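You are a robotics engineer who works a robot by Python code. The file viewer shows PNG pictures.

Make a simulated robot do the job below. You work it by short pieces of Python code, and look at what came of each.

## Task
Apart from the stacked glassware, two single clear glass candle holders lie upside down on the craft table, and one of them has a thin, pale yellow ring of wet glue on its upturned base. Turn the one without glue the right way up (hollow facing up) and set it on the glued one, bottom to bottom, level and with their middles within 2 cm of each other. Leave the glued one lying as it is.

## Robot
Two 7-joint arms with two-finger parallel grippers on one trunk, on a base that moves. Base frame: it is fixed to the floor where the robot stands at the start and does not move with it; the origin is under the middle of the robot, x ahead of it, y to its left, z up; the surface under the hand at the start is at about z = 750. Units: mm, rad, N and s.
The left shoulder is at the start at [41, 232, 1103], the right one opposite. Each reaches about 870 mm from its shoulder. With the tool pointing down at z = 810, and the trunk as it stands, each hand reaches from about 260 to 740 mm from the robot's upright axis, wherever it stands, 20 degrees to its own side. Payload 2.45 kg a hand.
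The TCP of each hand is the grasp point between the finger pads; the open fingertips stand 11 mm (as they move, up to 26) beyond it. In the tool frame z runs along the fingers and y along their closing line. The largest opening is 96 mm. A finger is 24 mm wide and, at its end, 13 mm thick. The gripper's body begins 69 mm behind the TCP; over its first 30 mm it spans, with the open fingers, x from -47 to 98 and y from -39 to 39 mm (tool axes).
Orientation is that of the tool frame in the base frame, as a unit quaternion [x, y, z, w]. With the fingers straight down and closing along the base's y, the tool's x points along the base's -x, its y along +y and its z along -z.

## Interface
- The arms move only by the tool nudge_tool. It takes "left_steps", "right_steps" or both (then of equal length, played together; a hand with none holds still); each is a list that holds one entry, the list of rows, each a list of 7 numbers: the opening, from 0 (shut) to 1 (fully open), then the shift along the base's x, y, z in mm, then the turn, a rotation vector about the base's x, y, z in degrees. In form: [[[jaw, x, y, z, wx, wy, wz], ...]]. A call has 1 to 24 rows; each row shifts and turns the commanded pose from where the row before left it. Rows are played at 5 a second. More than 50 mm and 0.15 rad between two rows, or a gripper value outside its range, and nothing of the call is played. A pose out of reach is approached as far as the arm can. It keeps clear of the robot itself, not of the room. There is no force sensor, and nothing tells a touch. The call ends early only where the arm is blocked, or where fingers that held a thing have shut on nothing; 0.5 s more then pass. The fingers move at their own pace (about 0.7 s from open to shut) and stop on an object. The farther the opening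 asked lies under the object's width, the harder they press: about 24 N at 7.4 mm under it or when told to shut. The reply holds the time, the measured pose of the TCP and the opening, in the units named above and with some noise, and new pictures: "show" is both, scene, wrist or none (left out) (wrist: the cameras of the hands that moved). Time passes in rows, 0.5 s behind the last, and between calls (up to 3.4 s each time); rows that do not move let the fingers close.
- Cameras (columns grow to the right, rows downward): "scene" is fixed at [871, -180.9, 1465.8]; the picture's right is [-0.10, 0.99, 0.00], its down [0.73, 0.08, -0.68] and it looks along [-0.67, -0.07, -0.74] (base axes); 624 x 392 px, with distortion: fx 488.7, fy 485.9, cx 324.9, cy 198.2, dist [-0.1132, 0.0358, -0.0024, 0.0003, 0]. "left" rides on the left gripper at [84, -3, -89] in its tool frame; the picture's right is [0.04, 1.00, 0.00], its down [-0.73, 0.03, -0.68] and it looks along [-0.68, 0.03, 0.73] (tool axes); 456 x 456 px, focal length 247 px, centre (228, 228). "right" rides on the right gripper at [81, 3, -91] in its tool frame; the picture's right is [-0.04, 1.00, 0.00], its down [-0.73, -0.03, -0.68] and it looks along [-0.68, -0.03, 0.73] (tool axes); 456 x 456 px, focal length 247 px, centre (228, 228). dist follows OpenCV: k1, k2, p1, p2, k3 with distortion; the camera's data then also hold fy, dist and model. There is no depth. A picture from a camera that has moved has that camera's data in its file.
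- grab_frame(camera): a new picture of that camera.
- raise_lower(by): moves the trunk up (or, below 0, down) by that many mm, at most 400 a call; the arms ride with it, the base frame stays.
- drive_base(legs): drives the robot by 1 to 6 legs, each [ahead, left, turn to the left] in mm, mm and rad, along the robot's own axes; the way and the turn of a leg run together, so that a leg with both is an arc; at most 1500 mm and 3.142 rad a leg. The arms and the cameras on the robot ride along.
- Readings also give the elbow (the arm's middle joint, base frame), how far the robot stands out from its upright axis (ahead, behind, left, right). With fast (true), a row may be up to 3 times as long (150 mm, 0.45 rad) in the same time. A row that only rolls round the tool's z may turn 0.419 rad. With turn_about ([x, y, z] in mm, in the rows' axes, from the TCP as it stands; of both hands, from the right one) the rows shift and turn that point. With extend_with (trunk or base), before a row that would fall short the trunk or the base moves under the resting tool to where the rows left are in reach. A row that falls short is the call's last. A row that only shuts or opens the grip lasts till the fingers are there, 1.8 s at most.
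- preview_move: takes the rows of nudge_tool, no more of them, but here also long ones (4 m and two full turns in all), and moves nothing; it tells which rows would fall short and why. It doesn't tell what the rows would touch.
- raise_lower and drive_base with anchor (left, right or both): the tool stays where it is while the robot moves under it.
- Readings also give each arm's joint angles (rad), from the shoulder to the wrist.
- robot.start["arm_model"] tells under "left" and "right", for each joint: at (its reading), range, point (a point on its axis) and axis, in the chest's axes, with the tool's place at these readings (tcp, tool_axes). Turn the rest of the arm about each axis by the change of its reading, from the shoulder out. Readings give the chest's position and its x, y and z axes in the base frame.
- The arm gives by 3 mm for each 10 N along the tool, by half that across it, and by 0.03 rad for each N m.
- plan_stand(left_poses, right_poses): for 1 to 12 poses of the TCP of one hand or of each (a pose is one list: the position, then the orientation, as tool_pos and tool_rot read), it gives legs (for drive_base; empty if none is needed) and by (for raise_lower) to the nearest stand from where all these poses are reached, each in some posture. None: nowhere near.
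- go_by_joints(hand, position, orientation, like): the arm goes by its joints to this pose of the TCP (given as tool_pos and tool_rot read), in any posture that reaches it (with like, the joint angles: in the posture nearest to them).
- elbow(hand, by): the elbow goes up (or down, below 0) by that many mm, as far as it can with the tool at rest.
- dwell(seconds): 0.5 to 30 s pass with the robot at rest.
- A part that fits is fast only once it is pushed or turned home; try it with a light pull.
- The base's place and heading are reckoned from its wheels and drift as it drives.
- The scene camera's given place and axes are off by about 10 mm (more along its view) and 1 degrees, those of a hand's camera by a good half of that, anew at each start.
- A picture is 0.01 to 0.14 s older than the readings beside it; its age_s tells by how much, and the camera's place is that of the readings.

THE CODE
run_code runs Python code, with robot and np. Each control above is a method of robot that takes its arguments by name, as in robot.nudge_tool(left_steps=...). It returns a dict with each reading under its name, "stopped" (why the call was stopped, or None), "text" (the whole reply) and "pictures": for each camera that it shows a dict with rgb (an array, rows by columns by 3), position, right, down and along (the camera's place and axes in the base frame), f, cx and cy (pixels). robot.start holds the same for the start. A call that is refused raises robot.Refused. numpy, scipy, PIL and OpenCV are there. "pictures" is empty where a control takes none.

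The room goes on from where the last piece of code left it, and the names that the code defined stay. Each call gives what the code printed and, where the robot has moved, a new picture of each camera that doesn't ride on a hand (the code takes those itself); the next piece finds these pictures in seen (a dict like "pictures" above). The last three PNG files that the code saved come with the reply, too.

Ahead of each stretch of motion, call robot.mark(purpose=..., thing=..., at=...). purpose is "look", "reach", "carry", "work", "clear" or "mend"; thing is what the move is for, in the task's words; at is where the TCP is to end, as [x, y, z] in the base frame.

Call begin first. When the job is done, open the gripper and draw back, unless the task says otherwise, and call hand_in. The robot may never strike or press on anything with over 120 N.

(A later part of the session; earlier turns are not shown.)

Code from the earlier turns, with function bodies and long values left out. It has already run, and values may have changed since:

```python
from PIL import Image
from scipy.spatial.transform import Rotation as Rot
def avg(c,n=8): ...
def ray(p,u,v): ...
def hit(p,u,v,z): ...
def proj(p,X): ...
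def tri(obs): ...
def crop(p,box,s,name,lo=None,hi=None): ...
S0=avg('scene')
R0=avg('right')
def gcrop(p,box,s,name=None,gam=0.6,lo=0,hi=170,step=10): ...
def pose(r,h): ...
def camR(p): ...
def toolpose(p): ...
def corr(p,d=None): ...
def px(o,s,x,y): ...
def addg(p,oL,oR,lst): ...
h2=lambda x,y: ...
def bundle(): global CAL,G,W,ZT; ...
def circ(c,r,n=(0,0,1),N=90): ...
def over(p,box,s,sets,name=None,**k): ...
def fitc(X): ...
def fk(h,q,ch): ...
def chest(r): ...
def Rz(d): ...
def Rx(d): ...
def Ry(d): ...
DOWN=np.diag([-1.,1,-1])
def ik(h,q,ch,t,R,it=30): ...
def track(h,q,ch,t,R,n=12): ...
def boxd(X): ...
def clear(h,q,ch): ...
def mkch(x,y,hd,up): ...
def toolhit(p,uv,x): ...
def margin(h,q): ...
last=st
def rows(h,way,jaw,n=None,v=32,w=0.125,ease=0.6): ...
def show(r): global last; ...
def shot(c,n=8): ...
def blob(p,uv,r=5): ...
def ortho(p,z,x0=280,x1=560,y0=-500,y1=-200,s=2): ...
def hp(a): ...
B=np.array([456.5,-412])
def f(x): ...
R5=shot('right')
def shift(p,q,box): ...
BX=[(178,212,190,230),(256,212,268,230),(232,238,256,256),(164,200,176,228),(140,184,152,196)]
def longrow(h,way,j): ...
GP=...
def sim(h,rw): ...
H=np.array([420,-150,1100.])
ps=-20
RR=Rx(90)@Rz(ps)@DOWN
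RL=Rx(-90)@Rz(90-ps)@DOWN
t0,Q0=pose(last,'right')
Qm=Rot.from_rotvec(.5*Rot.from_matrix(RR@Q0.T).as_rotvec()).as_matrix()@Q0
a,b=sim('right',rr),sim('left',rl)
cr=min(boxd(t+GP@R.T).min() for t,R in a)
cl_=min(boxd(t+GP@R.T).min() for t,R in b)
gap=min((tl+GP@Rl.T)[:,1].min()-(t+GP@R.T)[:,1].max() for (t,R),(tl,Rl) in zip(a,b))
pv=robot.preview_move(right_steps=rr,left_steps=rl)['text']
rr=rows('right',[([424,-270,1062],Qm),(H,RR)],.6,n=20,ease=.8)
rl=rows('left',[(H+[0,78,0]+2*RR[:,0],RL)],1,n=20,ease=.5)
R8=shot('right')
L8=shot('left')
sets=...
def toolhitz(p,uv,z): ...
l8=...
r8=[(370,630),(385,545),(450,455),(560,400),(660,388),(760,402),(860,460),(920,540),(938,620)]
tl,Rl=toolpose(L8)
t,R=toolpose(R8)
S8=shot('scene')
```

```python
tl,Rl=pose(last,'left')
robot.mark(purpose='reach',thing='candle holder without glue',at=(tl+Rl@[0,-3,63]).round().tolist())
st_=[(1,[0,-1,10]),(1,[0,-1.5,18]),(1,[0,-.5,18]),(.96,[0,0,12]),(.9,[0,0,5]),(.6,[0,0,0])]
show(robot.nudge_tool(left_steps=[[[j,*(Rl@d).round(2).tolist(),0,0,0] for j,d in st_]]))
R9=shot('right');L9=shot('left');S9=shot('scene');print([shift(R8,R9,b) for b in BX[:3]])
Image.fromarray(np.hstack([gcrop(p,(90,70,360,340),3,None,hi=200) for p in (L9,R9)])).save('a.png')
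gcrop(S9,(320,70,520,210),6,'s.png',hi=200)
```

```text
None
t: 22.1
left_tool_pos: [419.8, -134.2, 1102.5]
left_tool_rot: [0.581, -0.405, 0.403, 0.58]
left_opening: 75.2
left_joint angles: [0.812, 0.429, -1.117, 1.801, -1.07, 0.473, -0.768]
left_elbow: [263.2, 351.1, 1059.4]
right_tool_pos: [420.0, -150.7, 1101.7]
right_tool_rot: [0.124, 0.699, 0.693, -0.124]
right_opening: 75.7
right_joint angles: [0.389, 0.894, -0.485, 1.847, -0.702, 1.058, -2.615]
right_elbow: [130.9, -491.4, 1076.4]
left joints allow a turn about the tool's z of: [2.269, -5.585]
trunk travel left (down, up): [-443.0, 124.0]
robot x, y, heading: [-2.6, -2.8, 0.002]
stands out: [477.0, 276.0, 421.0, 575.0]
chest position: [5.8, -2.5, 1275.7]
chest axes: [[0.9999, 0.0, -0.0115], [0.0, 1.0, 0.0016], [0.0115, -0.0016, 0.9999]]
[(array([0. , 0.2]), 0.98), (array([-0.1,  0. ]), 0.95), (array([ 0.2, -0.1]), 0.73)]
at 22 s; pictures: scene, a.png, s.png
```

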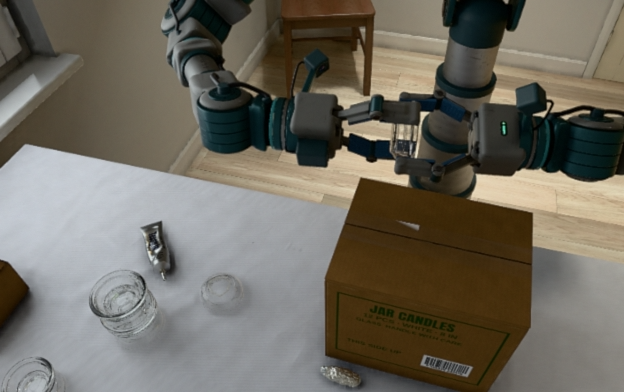

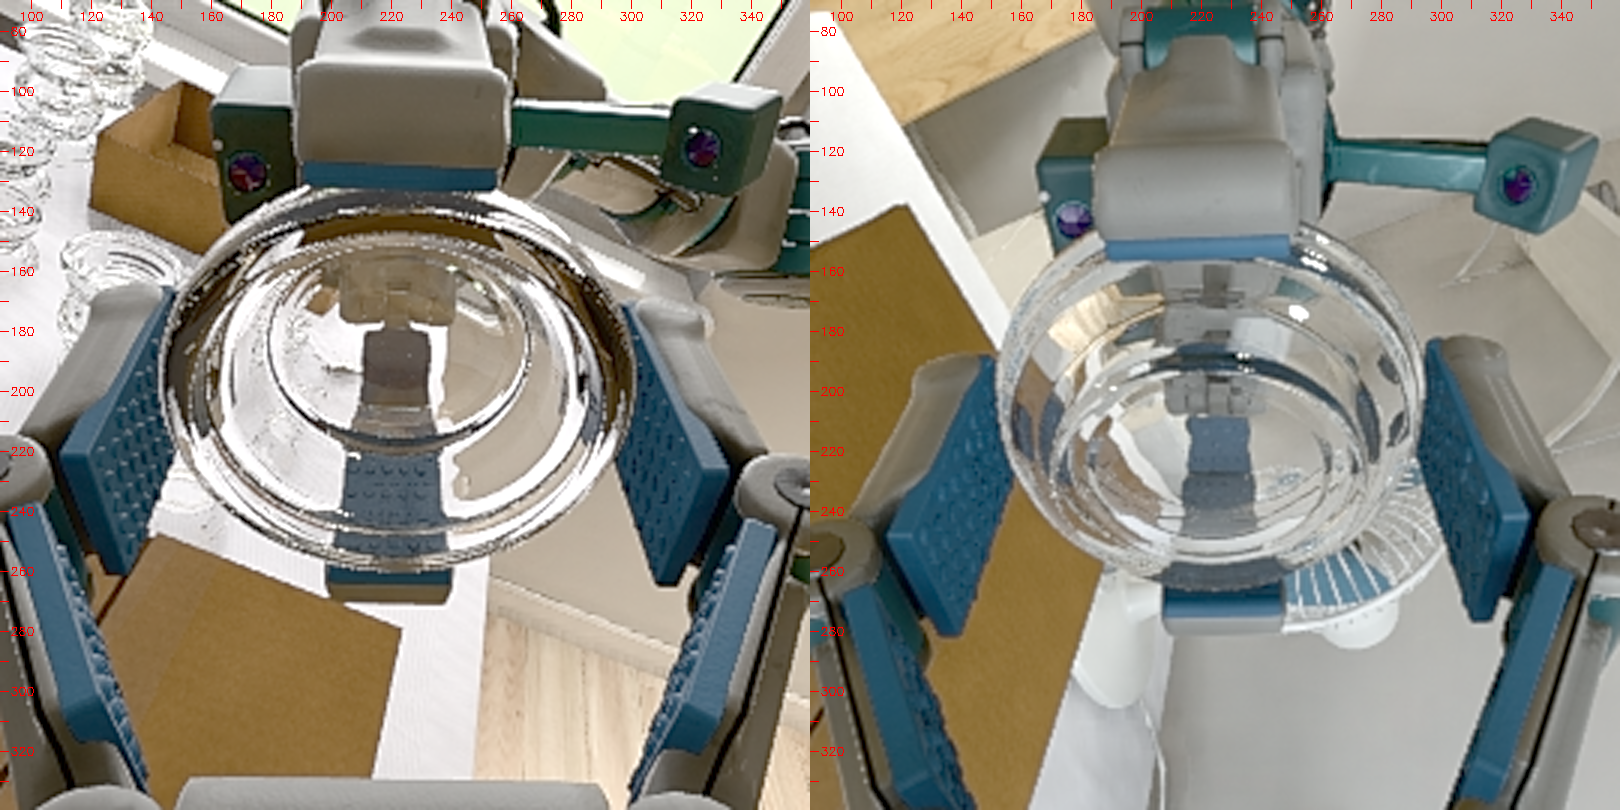

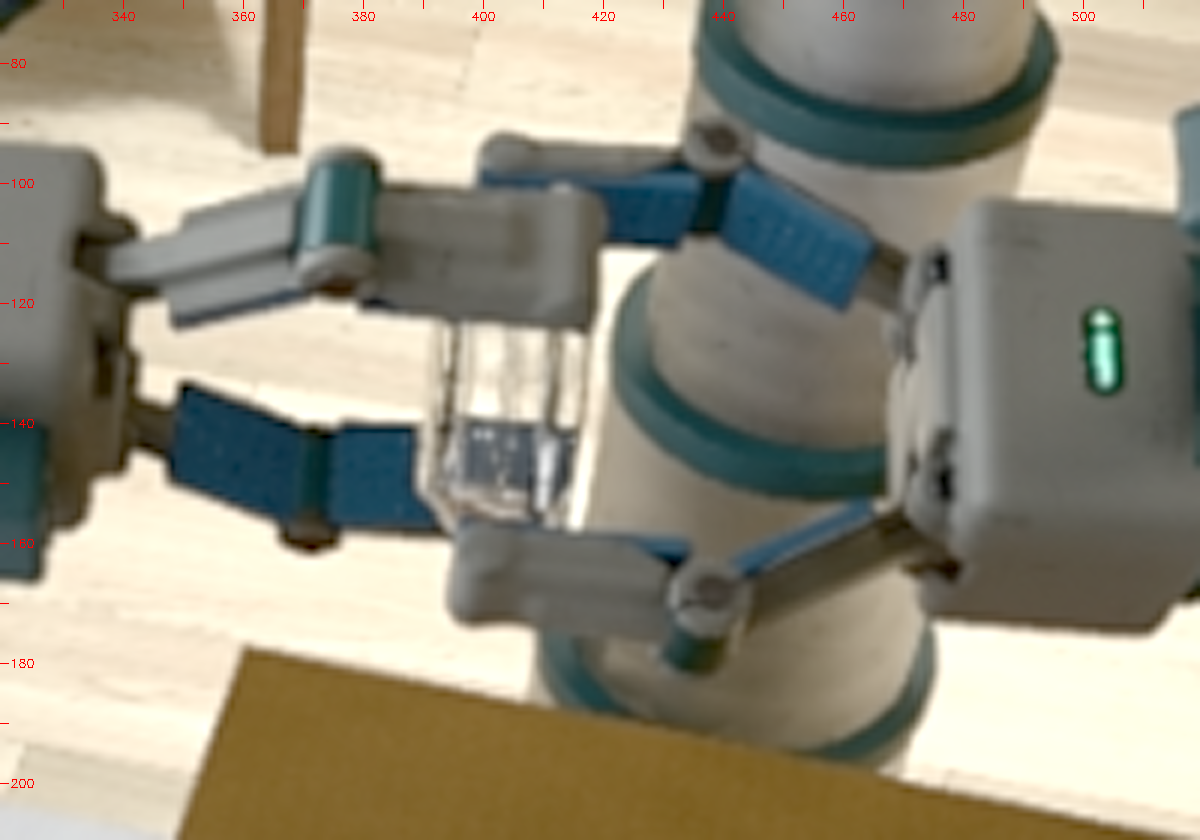

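```python
print('stack top',tri([(corr(S0),*h2(236,589)),(corr(L8),*px((60,40),4,310,422))]))
Xs=tri([(corr(S0),*h2(236,589)),(corr(L8),*px((60,40),4,310,422))])[0]
print(fitc([hit(corr(S0),*h2(*q),Xs[2]) for q in [(178,598),(200,555),(250,539),(293,570),(280,615),(225,640),(190,628)]]))
print('sill',tri([(corr(S0),*h2(165,118)),(corr(L8),*px((60,40),4,1052,522))]))
print('wall',[hit(corr(L8),*px((60,40),4,*q),0).round() for q in [(757,895),(1100,1015),(1340,1115)]])
cp,cR=chest(last);b0=np.array([-2.6,-2.8,0])
for x,y,hd in [(-40,-250,-20),(-35,-220,-22),(-45,-290,-15),(-30,-190,-28)]:
    ch=(Rz(hd)@(cp-b0)+b0+[x,y,0],Rz(hd)@cR)
    q,e=track('left',last['left_joint angles'],ch,[*B,797],Rz(-10)@DOWN,20)
    print((x,y,hd),q.round(2),round(e,3),fk('left',q,ch)[2][3].round(),clear('left',q,ch))
print(robot.preview_move(right_steps=[[[1,0,-40,0,0,0,0],[1,-15,-60,0,0,0,0]]])['text'])
```

```text
stack top (array([ 538.44232341, -532.87703415,  854.73896809]), [np.float64(0.17909834331533092), np.float64(0.17909834331553995)])
(array([ 537.1, -533.3,   43.9]), array([-0.8,  2. , -0.7, -1.2,  1.5,  0.3, -0.9]))
sill (array([-171.46093455, -959.79137734,  801.87315736]), [np.float64(4.923398522413982), np.float64(4.92339852241403)])
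wall [array([ -204., -1031.,     0.]), array([-897., -958.,    0.]), array([-1427.,  -863.,     0.])]
(-40, -250, -20) [ 1.14  0.12 -1.7   1.   -1.86  1.2  -2.  ] 0.0 [ 356. -137. 1128.] [159, 119]
(-35, -220, -22) [ 1.15  0.07 -1.71  0.93 -1.84  1.19 -1.98] 0.0 [ 359. -136. 1129.] [159, 119]
(-45, -290, -15) [ 1.14  0.11 -1.7   1.02 -1.87  1.2  -2.06] 0.0 [ 338. -143. 1126.] [160, 121]
(-30, -190, -28) [ 1.15  0.13 -1.7   0.97 -1.84  1.19 -1.91] 0.0 [ 381. -130. 1130.] [160, 117]
every row is in reach
at 22 s; pictures: scene
```

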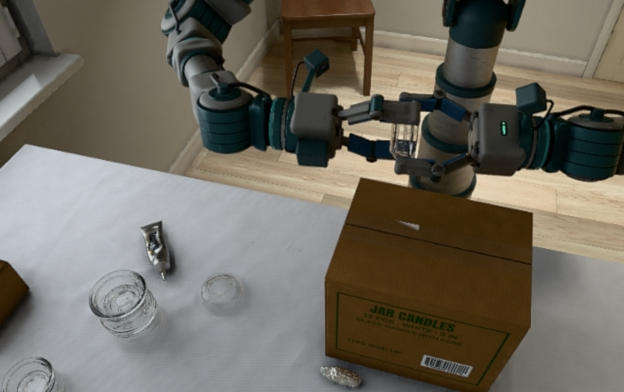

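```python
robot.mark(purpose='clear',thing='candle holder without glue',at=[405,-255,1102])
show(robot.nudge_tool(right_steps=[[[1,0,0,0,0,0,0],[1,0,-12,0,0,0,0],[1,0,-28,0,0,0,0],[1,-6,-32,0,0,0,0],[1,-6,-22,0,0,0,0],[1,-3,-10,0,0,0,0]]]))
L10=shot('left');S10=shot('scene')
Image.fromarray(np.hstack([gcrop(p,(120,110,330,290),4,None,hi=200) for p in (L9,L10)])).save('a.png')
gcrop(S10,(320,70,520,210),6,'s.png',hi=220,gam=1)
```

```text
None
t: 24.2
left_tool_pos: [419.9, -134.4, 1102.3]
left_tool_rot: [0.581, -0.405, 0.403, 0.58]
left_opening: 75.2
left_joint angles: [0.812, 0.429, -1.117, 1.801, -1.068, 0.475, -0.768]
left_elbow: [263.2, 351.1, 1059.4]
right_tool_pos: [403.8, -255.7, 1101.1]
right_tool_rot: [0.126, 0.698, 0.694, -0.125]
right_opening: 96.1
right_joint angles: [0.237, 1.058, -0.314, 1.737, -0.52, 1.272, -2.754]
right_elbow: [91.0, -527.5, 1112.2]
right joints allow a turn about the tool's z of: [6.283, -0.698]
trunk travel left (down, up): [-443.0, 124.0]
robot x, y, heading: [-2.6, -2.8, 0.002]
stands out: [477.0, 276.0, 420.0, 605.0]
chest position: [6.0, -2.4, 1275.2]
chest axes: [[0.9999, 0.0001, -0.0114], [-0.0001, 1.0, 0.0022], [0.0114, -0.0022, 0.9999]]
at 24 s; pictures: scene, a.png, s.png
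```

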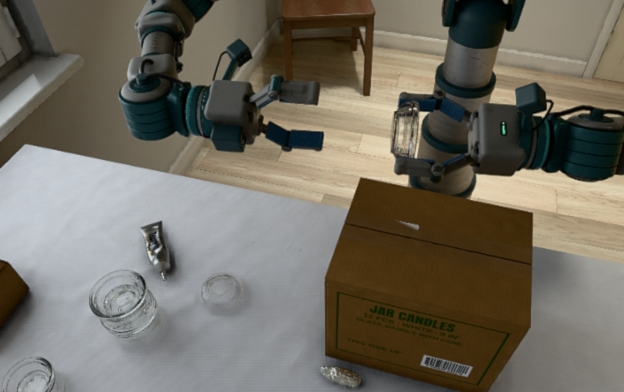

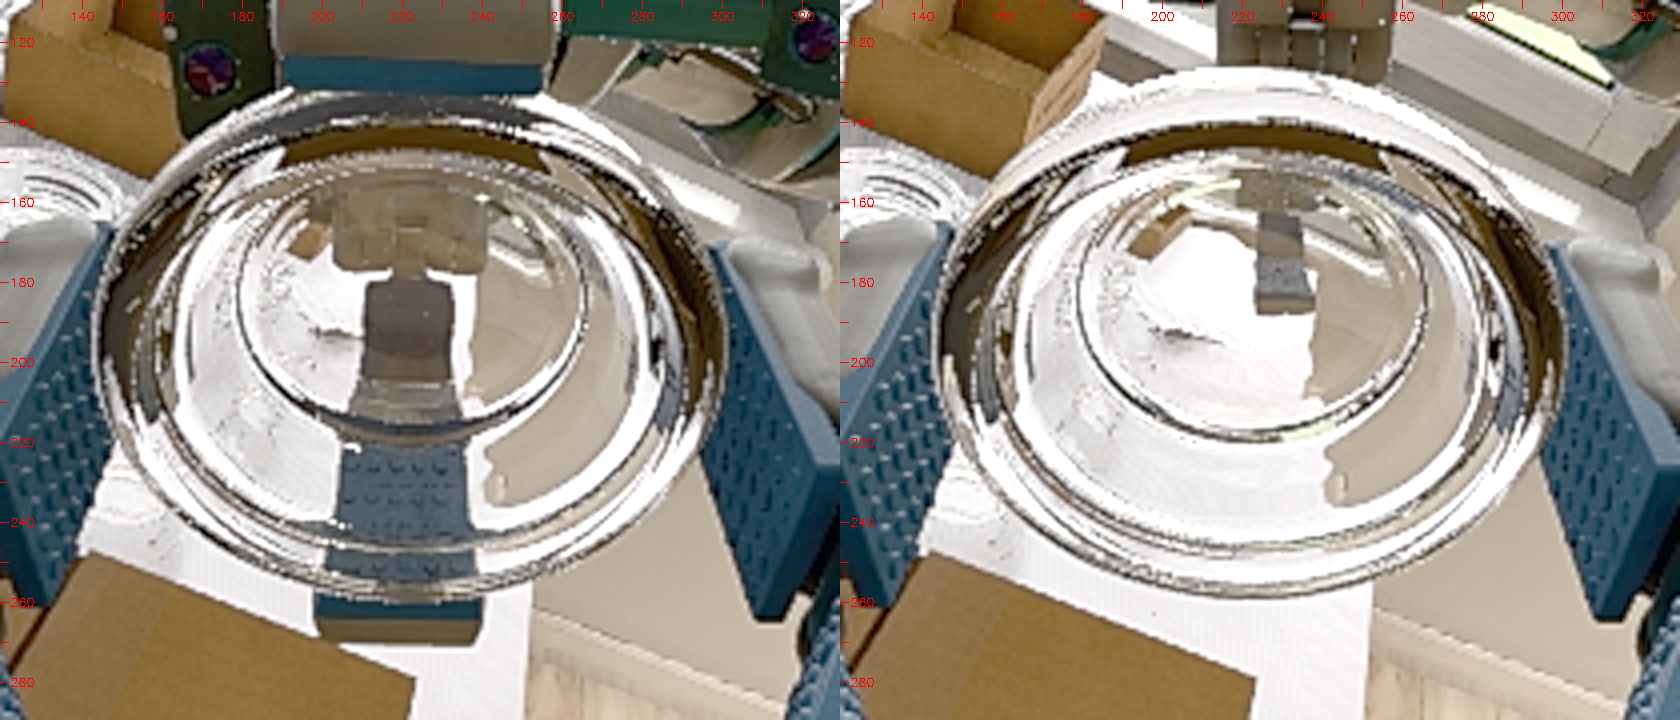

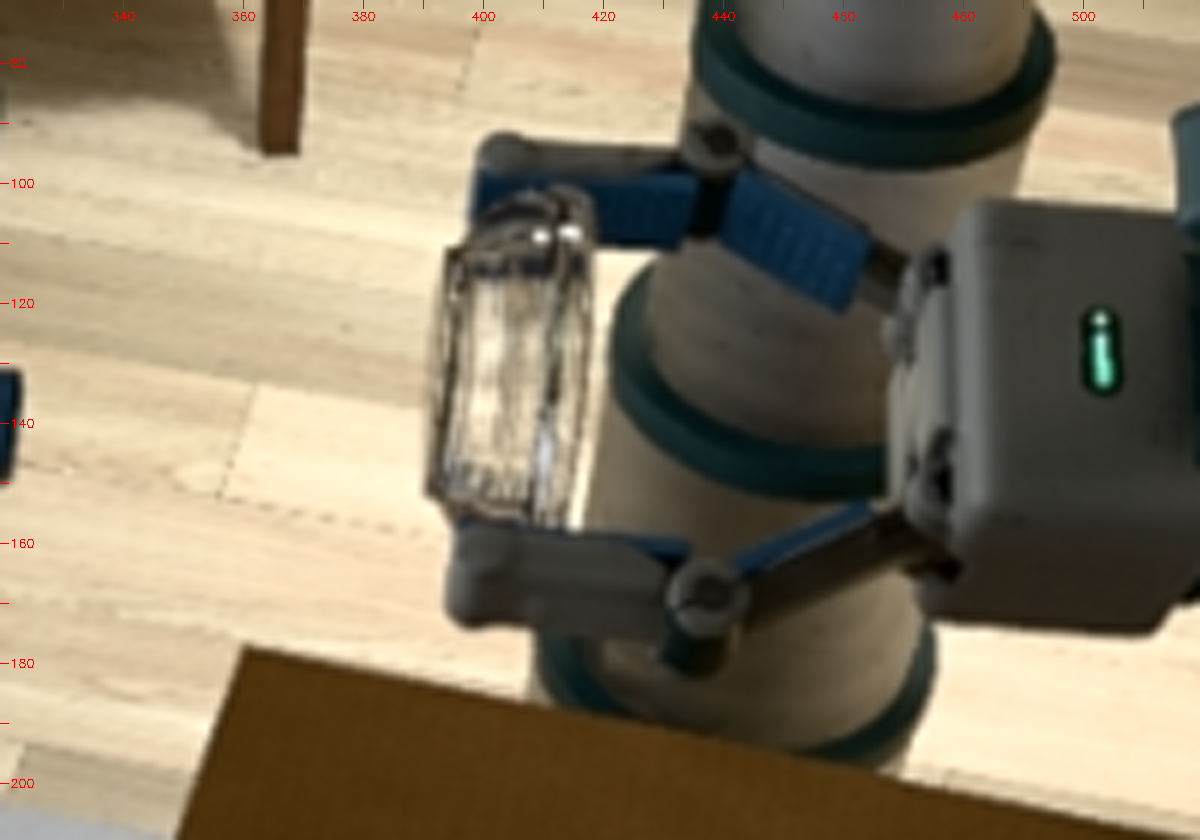

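```python
tl,Rl=pose(last,'left')
sets=[circ(tl+Rl@[0,0,z],r_,Rl[:,2]) for z,r_ in((-2,36),(25,24))]+[np.array([tl+Rl@[a_,b_,18.6] for a_ in(-12,12) for b_ in(-38,38,-50,50)])]
over(S10,(375,85,450,185),10,sets,'s.png',lo=0,hi=230)
robot.mark(purpose='carry',thing='candle holder without glue',at=[456,-412,801])
show(robot.drive_base(legs=[[5,-244,-0.367]]))
```

```text
None
t: 26.2
left_tool_pos: [308.6, -511.4, 1104.5]
left_tool_rot: [0.496, -0.503, 0.292, 0.645]
left_opening: 75.2
left_joint angles: [0.803, 0.44, -1.105, 1.808, -1.061, 0.483, -0.778]
left_elbow: [332.5, -8.3, 1063.9]
right_tool_pos: [250.4, -619.8, 1102.5]
right_tool_rot: [0.248, 0.667, 0.702, 0.003]
right_opening: 96.1
right_joint angles: [0.246, 1.052, -0.321, 1.749, -0.529, 1.26, -2.744]
right_elbow: [-139.8, -766.4, 1107.5]
trunk travel left (down, up): [-443.0, 124.0]
robot x, y, heading: [-39.9, -246.7, -0.359]
stands out: [477.0, 312.0, 426.0, 603.0]
chest position: [-34.4, -245.5, 1274.1]
chest axes: [[0.9341, -0.3569, -0.0115], [0.357, 0.9341, 0.0002], [0.0106, -0.0043, 0.9999]]
at 26 s; pictures: scene, s.png
```

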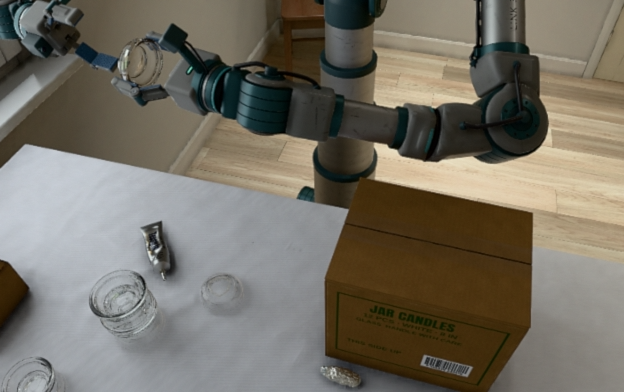

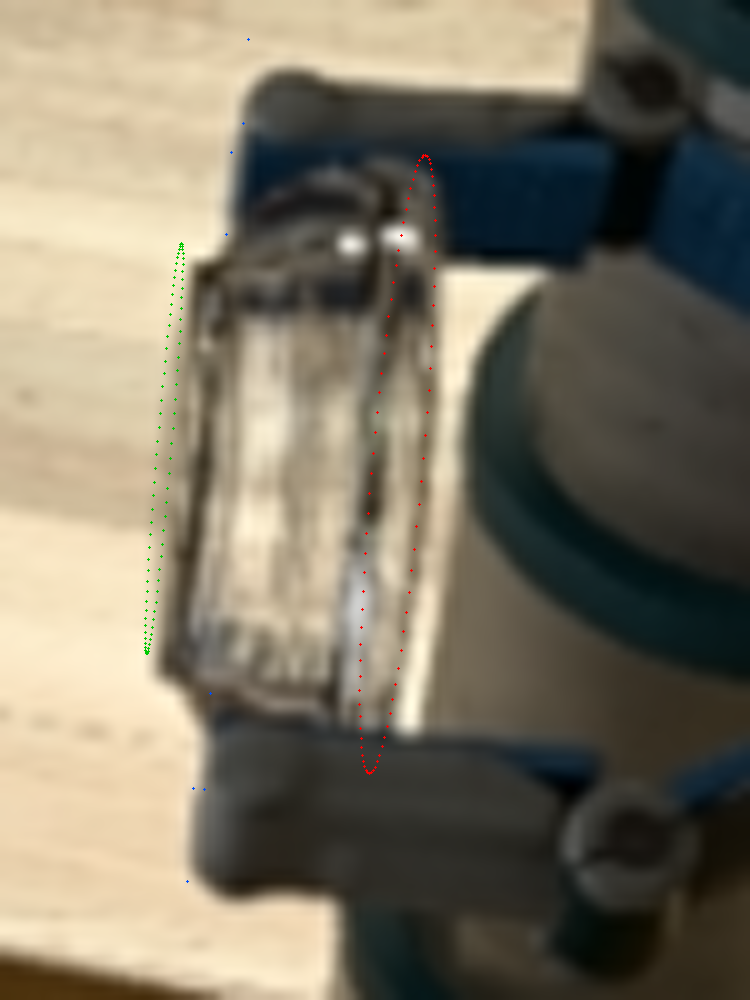

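```python
RD=Rz(-10)@DOWN
rl=rows('left',[([*B,890],RD)],.6,n=20,ease=.5)
print(np.radians(np.linalg.norm(np.array(rl[0])[:,4:],axis=1)).max(),robot.preview_move(left_steps=[rl[0]+[[.6,0,0,-92,0,0,0]]])['text'])
ch=chest(last);q=last['left_joint angles'];tr,Rr=pose(last,'right');PR=tr+GP@Rr.T
for t,R in sim('left',rl):
    q,e=ik('left',q,ch,t,R);PL=t+GP@R.T
    print(t.round(),q.round(2),fk('left',q,ch)[2][3].round(),clear('left',q,ch),round(boxd(PL).min()),round(np.linalg.norm(PL[:,None]-PR,axis=2).min()))
```

```text
0.13663176364857135 every row is in reach
[ 313. -509. 1098.] [ 0.82  0.43 -1.09  1.75 -1.04  0.57 -0.83] [ 334.   -9. 1061.] [109, 107] 144 87
[ 318. -505. 1091.] [ 0.84  0.42 -1.09  1.71 -1.04  0.65 -0.88] [ 337.  -12. 1065.] [111, 108] 139 92
[ 324. -501. 1082.] [ 0.86  0.42 -1.09  1.66 -1.03  0.74 -0.94] [ 342.  -15. 1071.] [113, 111] 134 96
[ 331. -496. 1072.] [ 0.89  0.41 -1.09  1.61 -1.03  0.83 -1.01] [ 347.  -20. 1079.] [118, 116] 130 98
[ 339. -491. 1061.] [ 0.93  0.4  -1.11  1.55 -1.04  0.93 -1.07] [ 353.  -26. 1087.] [123, 122] 128 103
[ 347. -486. 1049.] [ 0.97  0.39 -1.13  1.49 -1.06  1.02 -1.15] [ 360.  -33. 1097.] [131, 130] 127 109
[ 355. -480. 1037.] [ 1.01  0.37 -1.15  1.43 -1.09  1.11 -1.22] [ 365.  -42. 1107.] [139, 139] 128 119
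[ 364. -474. 1024.] [ 1.05  0.35 -1.18  1.37 -1.12  1.19 -1.3 ] [ 370.  -51. 1118.] [149, 148] 131 131
[ 373. -468. 1011.] [ 1.09  0.33 -1.22  1.32 -1.16  1.26 -1.38] [ 375.  -60. 1128.] [158, 158] 136 144
[ 383. -462.  997.] [ 1.13  0.31 -1.25  1.27 -1.22  1.31 -1.46] [ 378.  -70. 1137.] [167, 165] 142 156
[ 392. -455.  984.] [ 1.16  0.29 -1.29  1.24 -1.27  1.35 -1.53] [ 380.  -78. 1146.] [176, 171] 149 154
[ 401. -449.  971.] [ 1.19  0.27 -1.34  1.21 -1.33  1.38 -1.6 ] [ 382.  -86. 1153.] [183, 175] 157 153
[ 410. -443.  958.] [ 1.21  0.25 -1.38  1.19 -1.4   1.4  -1.67] [ 383.  -93. 1159.] [189, 179] 159 155
[ 418. -438.  945.] [ 1.23  0.24 -1.43  1.18 -1.46  1.41 -1.72] [ 383.  -98. 1163.] [193, 181] 154 160
[ 426. -432.  934.] [ 1.25  0.23 -1.47  1.18 -1.53  1.4  -1.77] [ 384. -102. 1167.] [197, 182] 148 169
[ 434. -427.  923.] [ 1.26  0.22 -1.51  1.19 -1.59  1.4  -1.81] [ 384. -105. 1169.] [199, 182] 142 176
[ 441. -422.  913.] [ 1.27  0.21 -1.55  1.2  -1.65  1.39 -1.84] [ 384. -108. 1171.] [201, 181] 138 183
[ 447. -418.  904.] [ 1.28  0.21 -1.59  1.21 -1.71  1.37 -1.86] [ 384. -110. 1172.] [202, 179] 134 189
[ 452. -415.  896.] [ 1.28  0.21 -1.62  1.22 -1.76  1.36 -1.88] [ 384. -111. 1172.] [202, 177] 131 191
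[ 456. -412.  890.] [ 1.28  0.2  -1.65  1.23 -1.8   1.35 -1.89] [ 383. -112. 1173.] [203, 175] 129 188
at 26 s; pictures: scene
```

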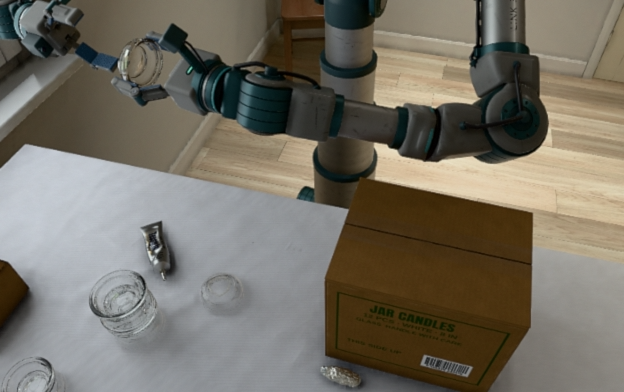

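```python
t0,Q0=pose(last,'left');Qm=Rot.from_rotvec(.5*Rot.from_matrix(RD@Q0.T).as_rotvec()).as_matrix()@Q0
rl=rows('left',[([388,-460,1012],Qm),([*B,875],RD)],.6,n=20,ease=.5)
robot.mark(purpose='carry',thing='candle holder without glue',at=[456,-412,800])
show(robot.nudge_tool(left_steps=rl))
L11=shot('left');S11=shot('scene');tl,Rl=pose(last,'left');print(toolpose(L11))
sets=[circ([*B,z],r_) for z,r_ in((752,38),(776,24))]+[np.array([tl+Rl@[a_,b_,18.6] for a_ in(-12,12) for b_ in(-38,38,-50,50)])]
over(L11,(110,60,340,290),6,sets,'l.png',lo=0,hi=220)
over(S11,(140,180,290,330),8,sets,'s.png',lo=0,hi=200)
```

```text
None
t: 30.5
left_tool_pos: [453.3, -418.7, 872.1]
left_tool_rot: [0.089, 0.996, -0.002, 0.002]
left_opening: 75.2
left_joint angles: [1.26, 0.199, -1.662, 1.229, -1.824, 1.316, -1.88]
left_elbow: [381.8, -113.8, 1166.2]
right_tool_pos: [249.8, -624.1, 1101.4]
right_tool_rot: [0.248, 0.665, 0.705, 0.005]
right_opening: 96.1
right_joint angles: [0.239, 1.056, -0.316, 1.742, -0.522, 1.269, -2.751]
right_elbow: [-143.0, -764.0, 1112.2]
left joints allow a turn about the tool's z of: [1.047, -5.236]
trunk travel left (down, up): [-443.0, 124.0]
robot x, y, heading: [-40.0, -246.8, -0.359]
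stands out: [573.0, 311.0, 339.0, 606.0]
chest position: [-34.2, -247.6, 1273.9]
chest axes: [[0.9341, -0.3568, -0.012], [0.3569, 0.9341, 0.0024], [0.0103, -0.0065, 0.9999]]
(array([ 454.56488343, -418.32974142,  871.58381494]), array([[-0.98408709,  0.17757182,  0.0063916 ],
       [ 0.17754792,  0.98410347, -0.00413513],
       [-0.00702428, -0.00293451, -0.99997102]]))
at 31 s; pictures: scene, l.png, s.png
```

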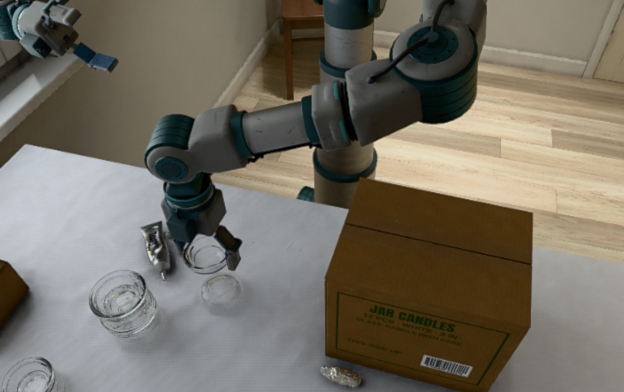

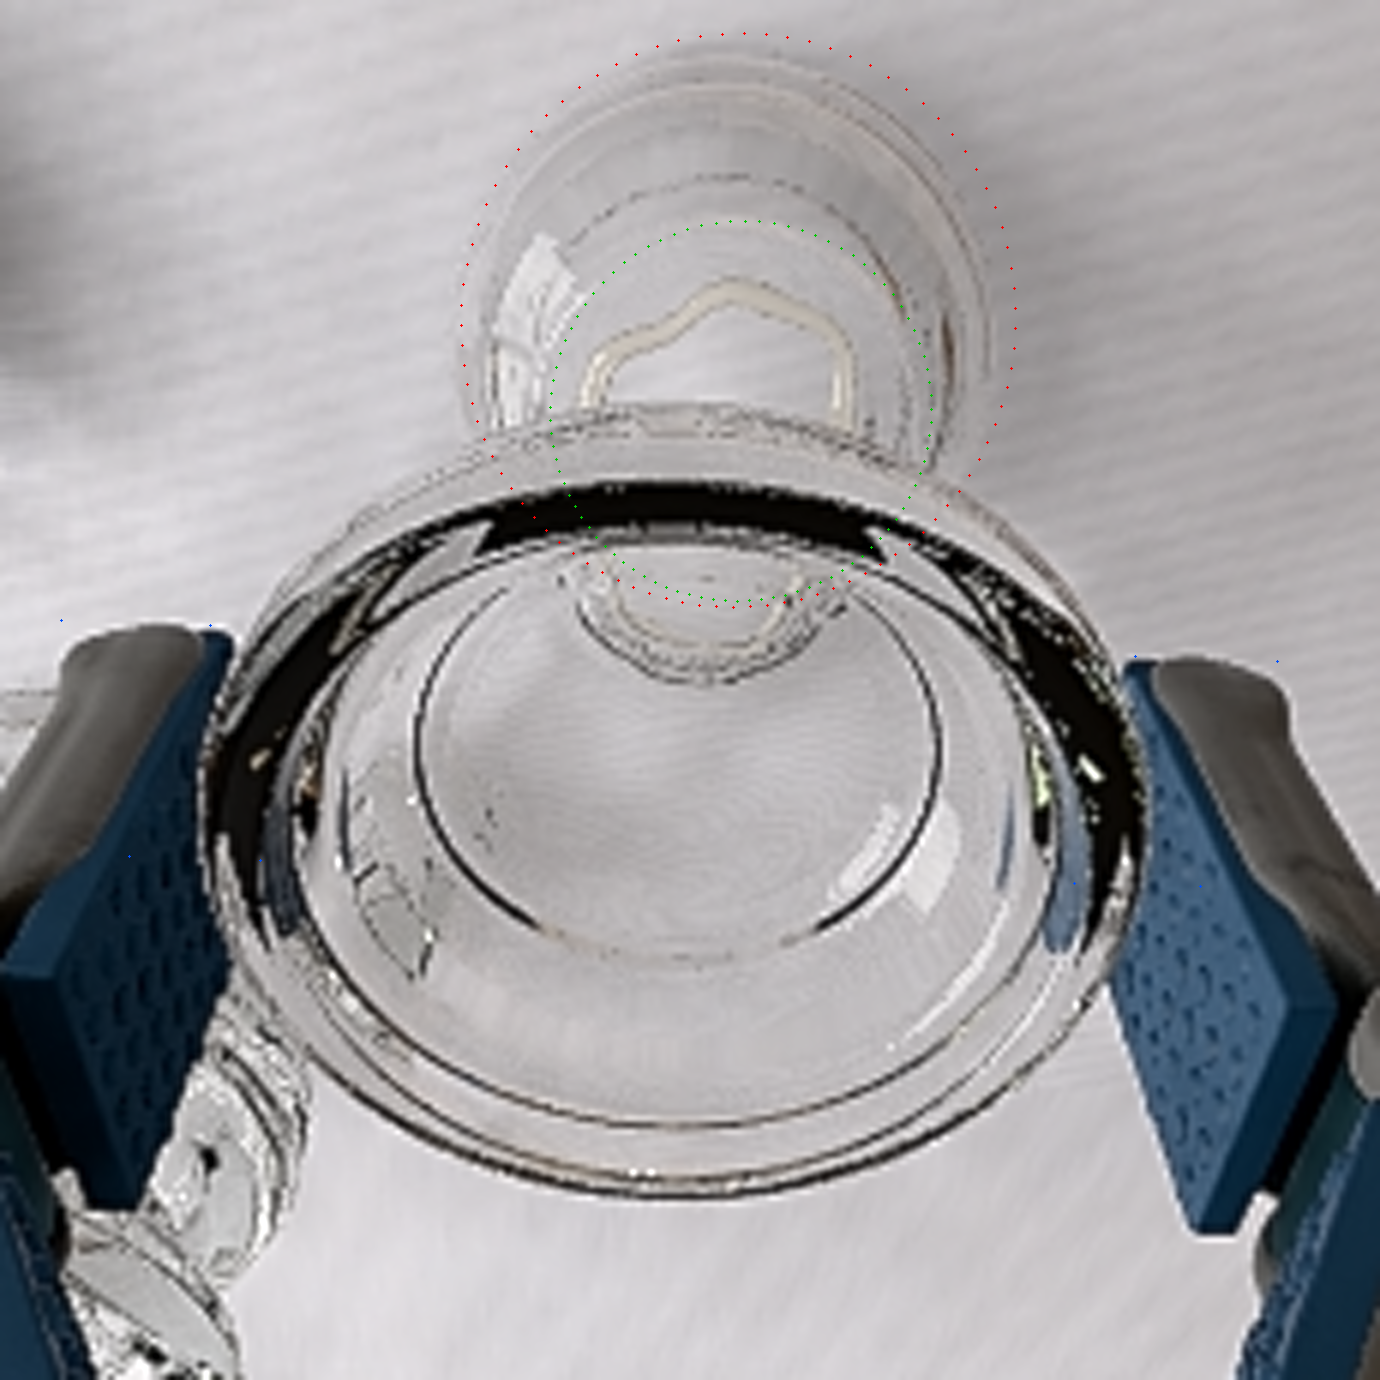

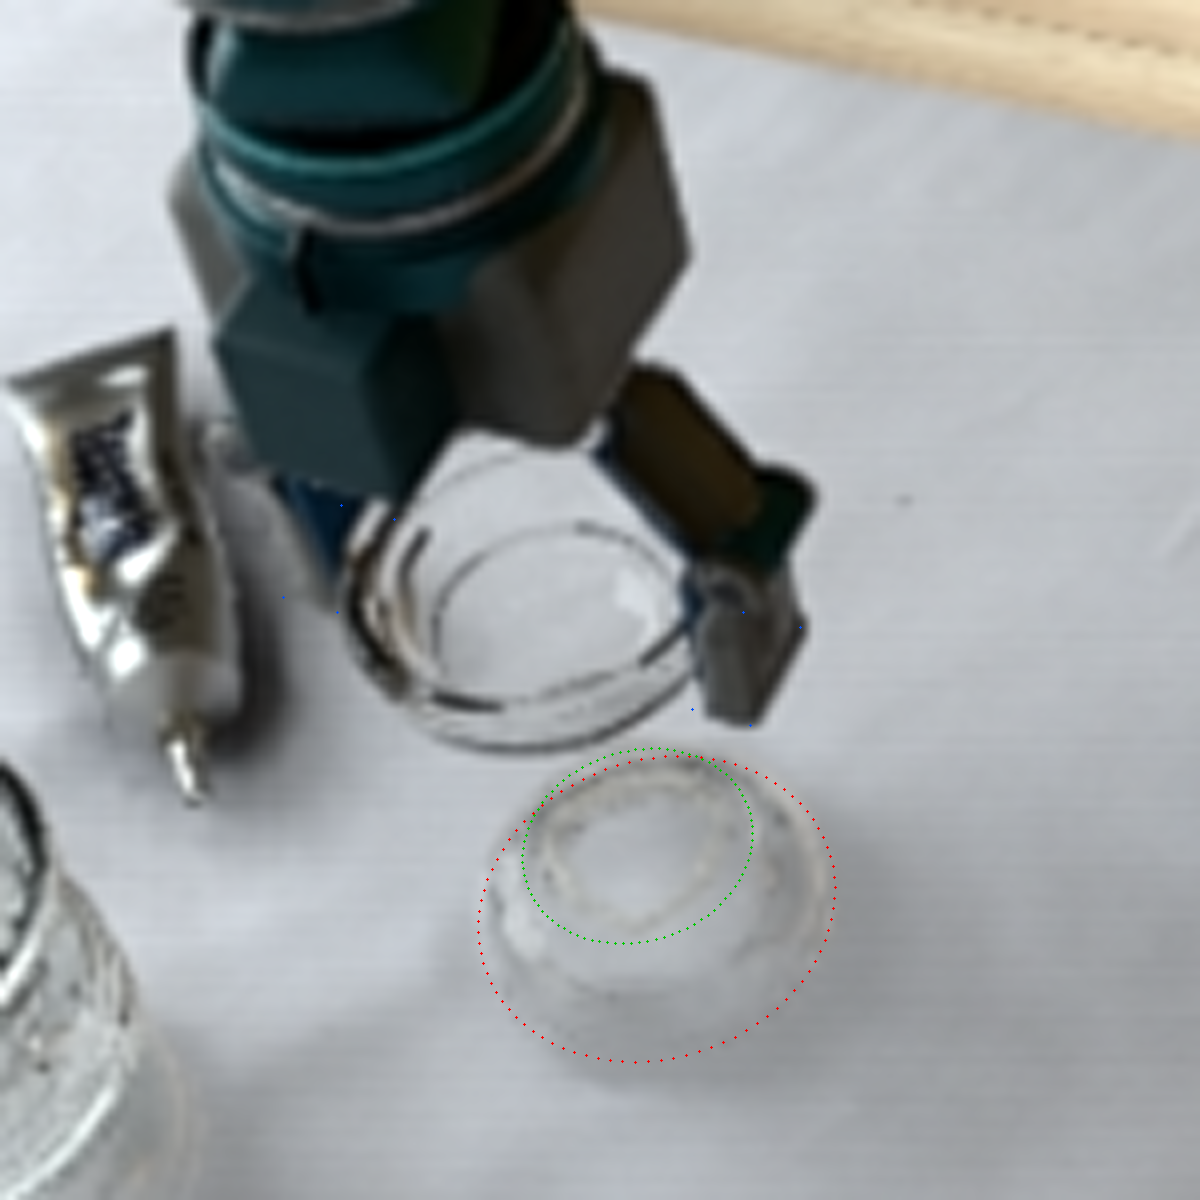

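```python
g11=[(465,350),(485,240),(560,120),(640,62),(730,47),(830,72),(910,135),(965,225),(993,340)]
for z in (750,753):print(z,fitc([hit(corr(L11),*px((110,60),6,*q),z) for q in g11]))
print('glue apex',tri([(corr(L11),*px((110,60),6,732,290)),(corr(S0),*px((190,250),10,300,272))]),hit(corr(L11),*px((110,60),6,732,290),776),hit(corr(R0),*px((170,120),9,330,552),775))
h11=[(200,800),(225,940),(320,1080),(480,1170),(670,1200),(860,1170),(1020,1080),(1125,940),(1150,810)]
for z in (-2,0,2):print(z,fitc([toolhitz(L11,px((110,60),6,*q),z) for q in h11]))
print([shift(L10,L11,b) for b in [(200,240,245,264),(195,136,250,152),(143,180,165,215)]])
q=proj(corr(L11),W['spot'])[0];b=blob(L11,q,7) if q[1]>10 else None;print(q,b)
```

```text
750 (array([ 456.8, -413.6,   36.2]), array([ 0.3, -0.7, -0.3,  0.7,  0.6,  0.1, -0.6, -0.8,  0.7]))
753 (array([ 455.7, -413.4,   35.6]), array([ 0.3, -0.7, -0.3,  0.6,  0.5,  0.1, -0.6, -0.8,  0.7]))
glue apex (array([ 440.38734149, -413.13857528,  777.22688947]), [np.float64(2.2906525013232235), np.float64(2.2906525013232475)]) [ 439.97643392 -411.00851038  776.        ] [ 438.61206319 -409.33372454  775.        ]
-2 (array([ 1.7, -0.4, 36. ]), array([-0.3, -0.3,  0.5,  0.4, -0.2, -0.3, -0.3,  0. ,  0.4]))
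0 (array([ 0.1, -0.4, 36.9]), array([-0.3, -0.3,  0.5,  0.4, -0.2, -0.3, -0.3,  0. ,  0.4]))
2 (array([-1.6, -0.4, 37.7]), array([-0.3, -0.3,  0.5,  0.4, -0.2, -0.3, -0.3,  0. ,  0.4]))
[(array([-0.5,  0.2]), 0.72), (array([-0.2,  0.1]), 0.86), (array([0. , 0.2]), 0.78)]
[ 258.87564916 -118.53181529] None
at 31 s; pictures: none, as the robot has not moved
```

```python
robot.mark(purpose='carry',thing='candle holder without glue',at=[456,-414,799])
show(robot.nudge_tool(left_steps=[[[.6,.5,1,-9,0,0,0],[.6,1,2,-17,0,0,0],[.6,.8,1.9,-17,0,0,0],[.6,0,0,-13,0,0,0],[.6,0,0,-8,0,0,0],[.6,0,0,-4.5,0,0,0],[.6,0,0,-3,0,0,0],[.6,0,0,-2,0,0,0]]]))
L12=shot('left');S12=shot('scene');print(toolpose(L12)[0])
print([shift(L11,L12,b) for b in [(200,240,245,264),(195,136,250,152),(143,180,165,215)]])
gcrop(L12,(110,80,340,310),6,'l.png',gam=1,hi=220);gcrop(S12,(160,220,280,330),9,'s.png',gam=1,hi=200)
```

```text
None
t: 32.4
left_tool_pos: [455.7, -412.6, 802.4]
left_tool_rot: [0.087, 0.996, -0.001, 0.002]
left_opening: 75.2
left_joint angles: [1.155, 0.136, -1.702, 1.044, -1.862, 1.204, -1.96]
left_elbow: [361.4, -132.1, 1132.2]
right_tool_pos: [247.3, -623.5, 1101.5]
right_tool_rot: [0.248, 0.665, 0.705, 0.005]
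right_opening: 96.1
right_joint angles: [0.239, 1.056, -0.316, 1.74, -0.522, 1.271, -2.751]
right_elbow: [-143.0, -764.0, 1112.2]
left joints allow a turn about the tool's z of: [1.047, -5.411]
trunk travel left (down, up): [-443.0, 124.0]
robot x, y, heading: [-39.9, -246.8, -0.359]
stands out: [574.0, 312.0, 320.0, 605.0]
chest position: [-35.4, -246.0, 1274.6]
chest axes: [[0.9341, -0.3569, -0.0106], [0.3569, 0.9341, 0.0025], [0.0091, -0.0061, 0.9999]]
[ 456.1478069  -413.80408546  800.43818839]
[(array([0. , 0.1]), 0.92), (array([-0.1, -0.1]), 0.94), (array([0.1, 0.2]), 0.68)]
at 32 s; pictures: scene, l.png, s.png
```

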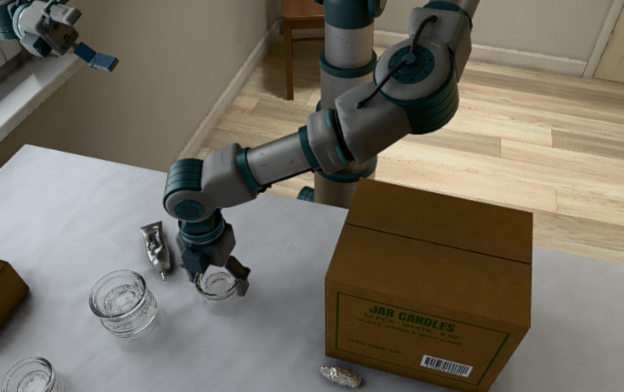

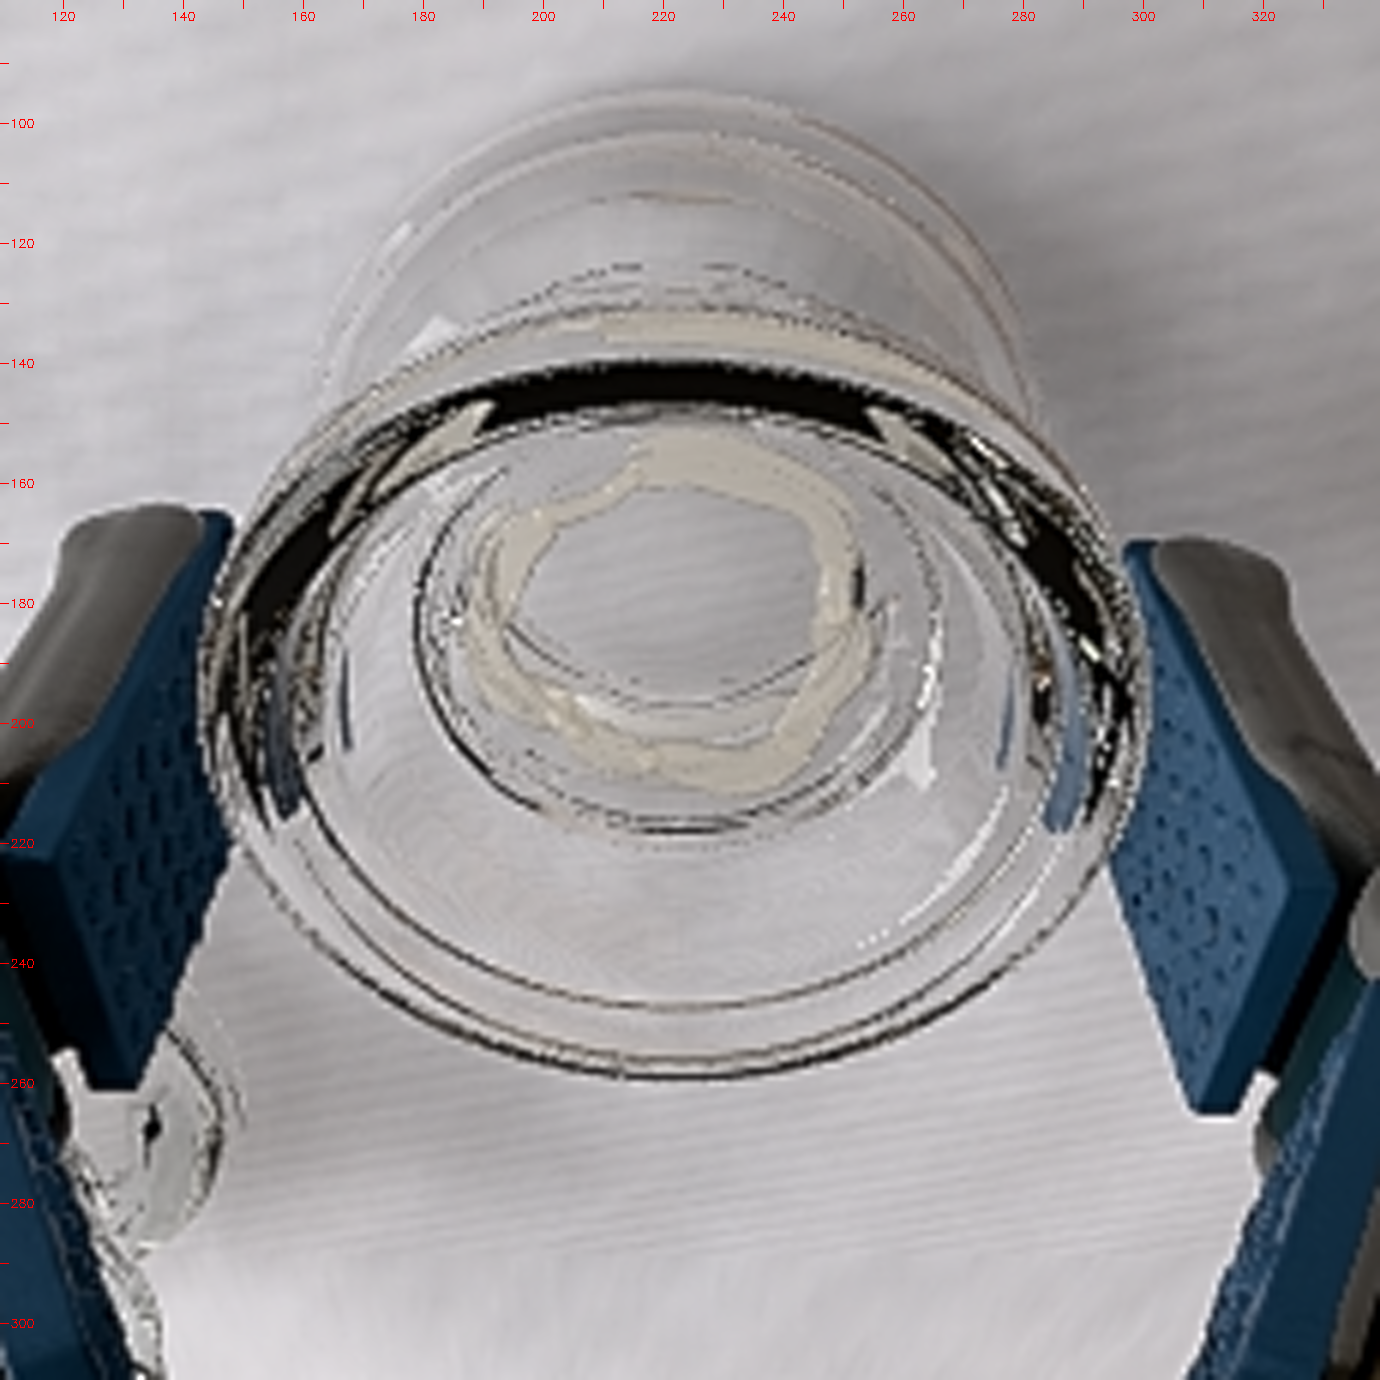

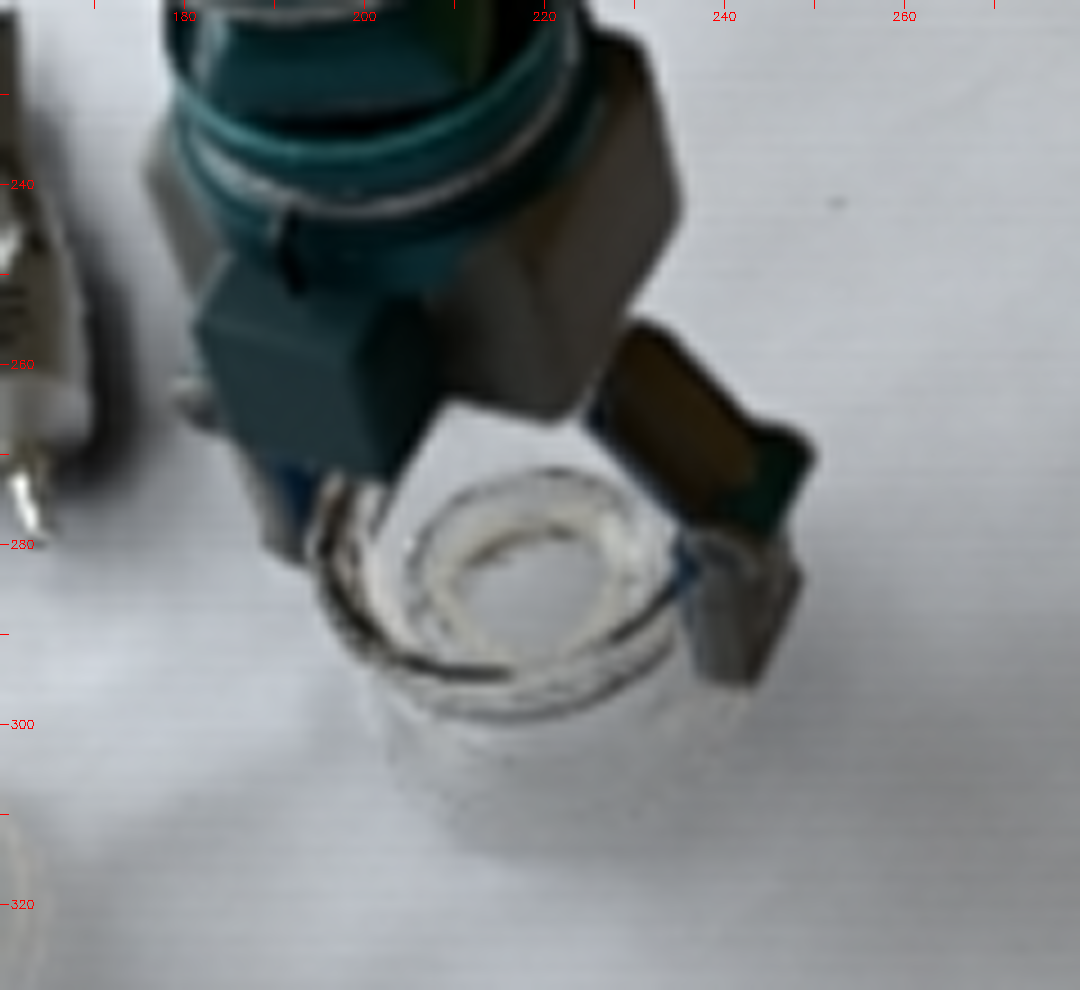

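```python
robot.mark(purpose='clear',thing='candle holder without glue',at=[440,-410,920])
show(robot.nudge_tool(left_steps=[[[1,0,0,0,0,0,0],[1,0,0,10,0,0,0],[1,0,0,24,0,0,0],[1,-2,0,32,0,0,0],[1,-6,1,30,0,0,0],[1,-5,1,18,0,0,0],[1,-3,1,7,0,0,0]]]))
L13=shot('left');S13=shot('scene')
Bc=np.array([456.8,-413])
sets=[circ([*Bc,z],r_) for z,r_ in((752,37),(776,24),(801,36.5))]
over(L13,(140,30,320,230),6,sets,'l.png',lo=0,hi=220)
Image.fromarray(np.hstack([over(S13,(180,245,260,320),9,sets,None,lo=30,hi=200),crop(S13,(180,245,260,320),9,None,30,200)])).save('s.png')
Image.fromarray(np.vstack([crop(p,(0,130,624,392),2,None,0,255) for p in (S0,S13)])).save('a.png')
```

```text
None
t: 34.6
left_tool_pos: [441.8, -409.0, 921.5]
left_tool_rot: [0.087, 0.996, 0.001, 0.004]
left_opening: 96.0
left_joint angles: [1.333, 0.26, -1.644, 1.391, -1.792, 1.395, -1.791]
left_elbow: [393.5, -96.6, 1187.6]
right_tool_pos: [249.5, -625.1, 1101.7]
right_tool_rot: [0.248, 0.665, 0.705, 0.005]
right_opening: 96.1
right_joint angles: [0.239, 1.056, -0.316, 1.74, -0.522, 1.271, -2.751]
right_elbow: [-143.0, -764.0, 1112.2]
left joints allow a turn about the tool's z of: [1.222, -5.236]
trunk travel left (down, up): [-443.0, 124.0]
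robot x, y, heading: [-39.9, -246.8, -0.359]
stands out: [556.0, 311.0, 356.0, 605.0]
chest position: [-34.2, -248.2, 1274.6]
chest axes: [[0.9341, -0.3569, -0.0117], [0.3569, 0.9341, 0.0024], [0.0101, -0.0064, 0.9999]]
at 35 s; pictures: scene, l.png, s.png, a.png
```

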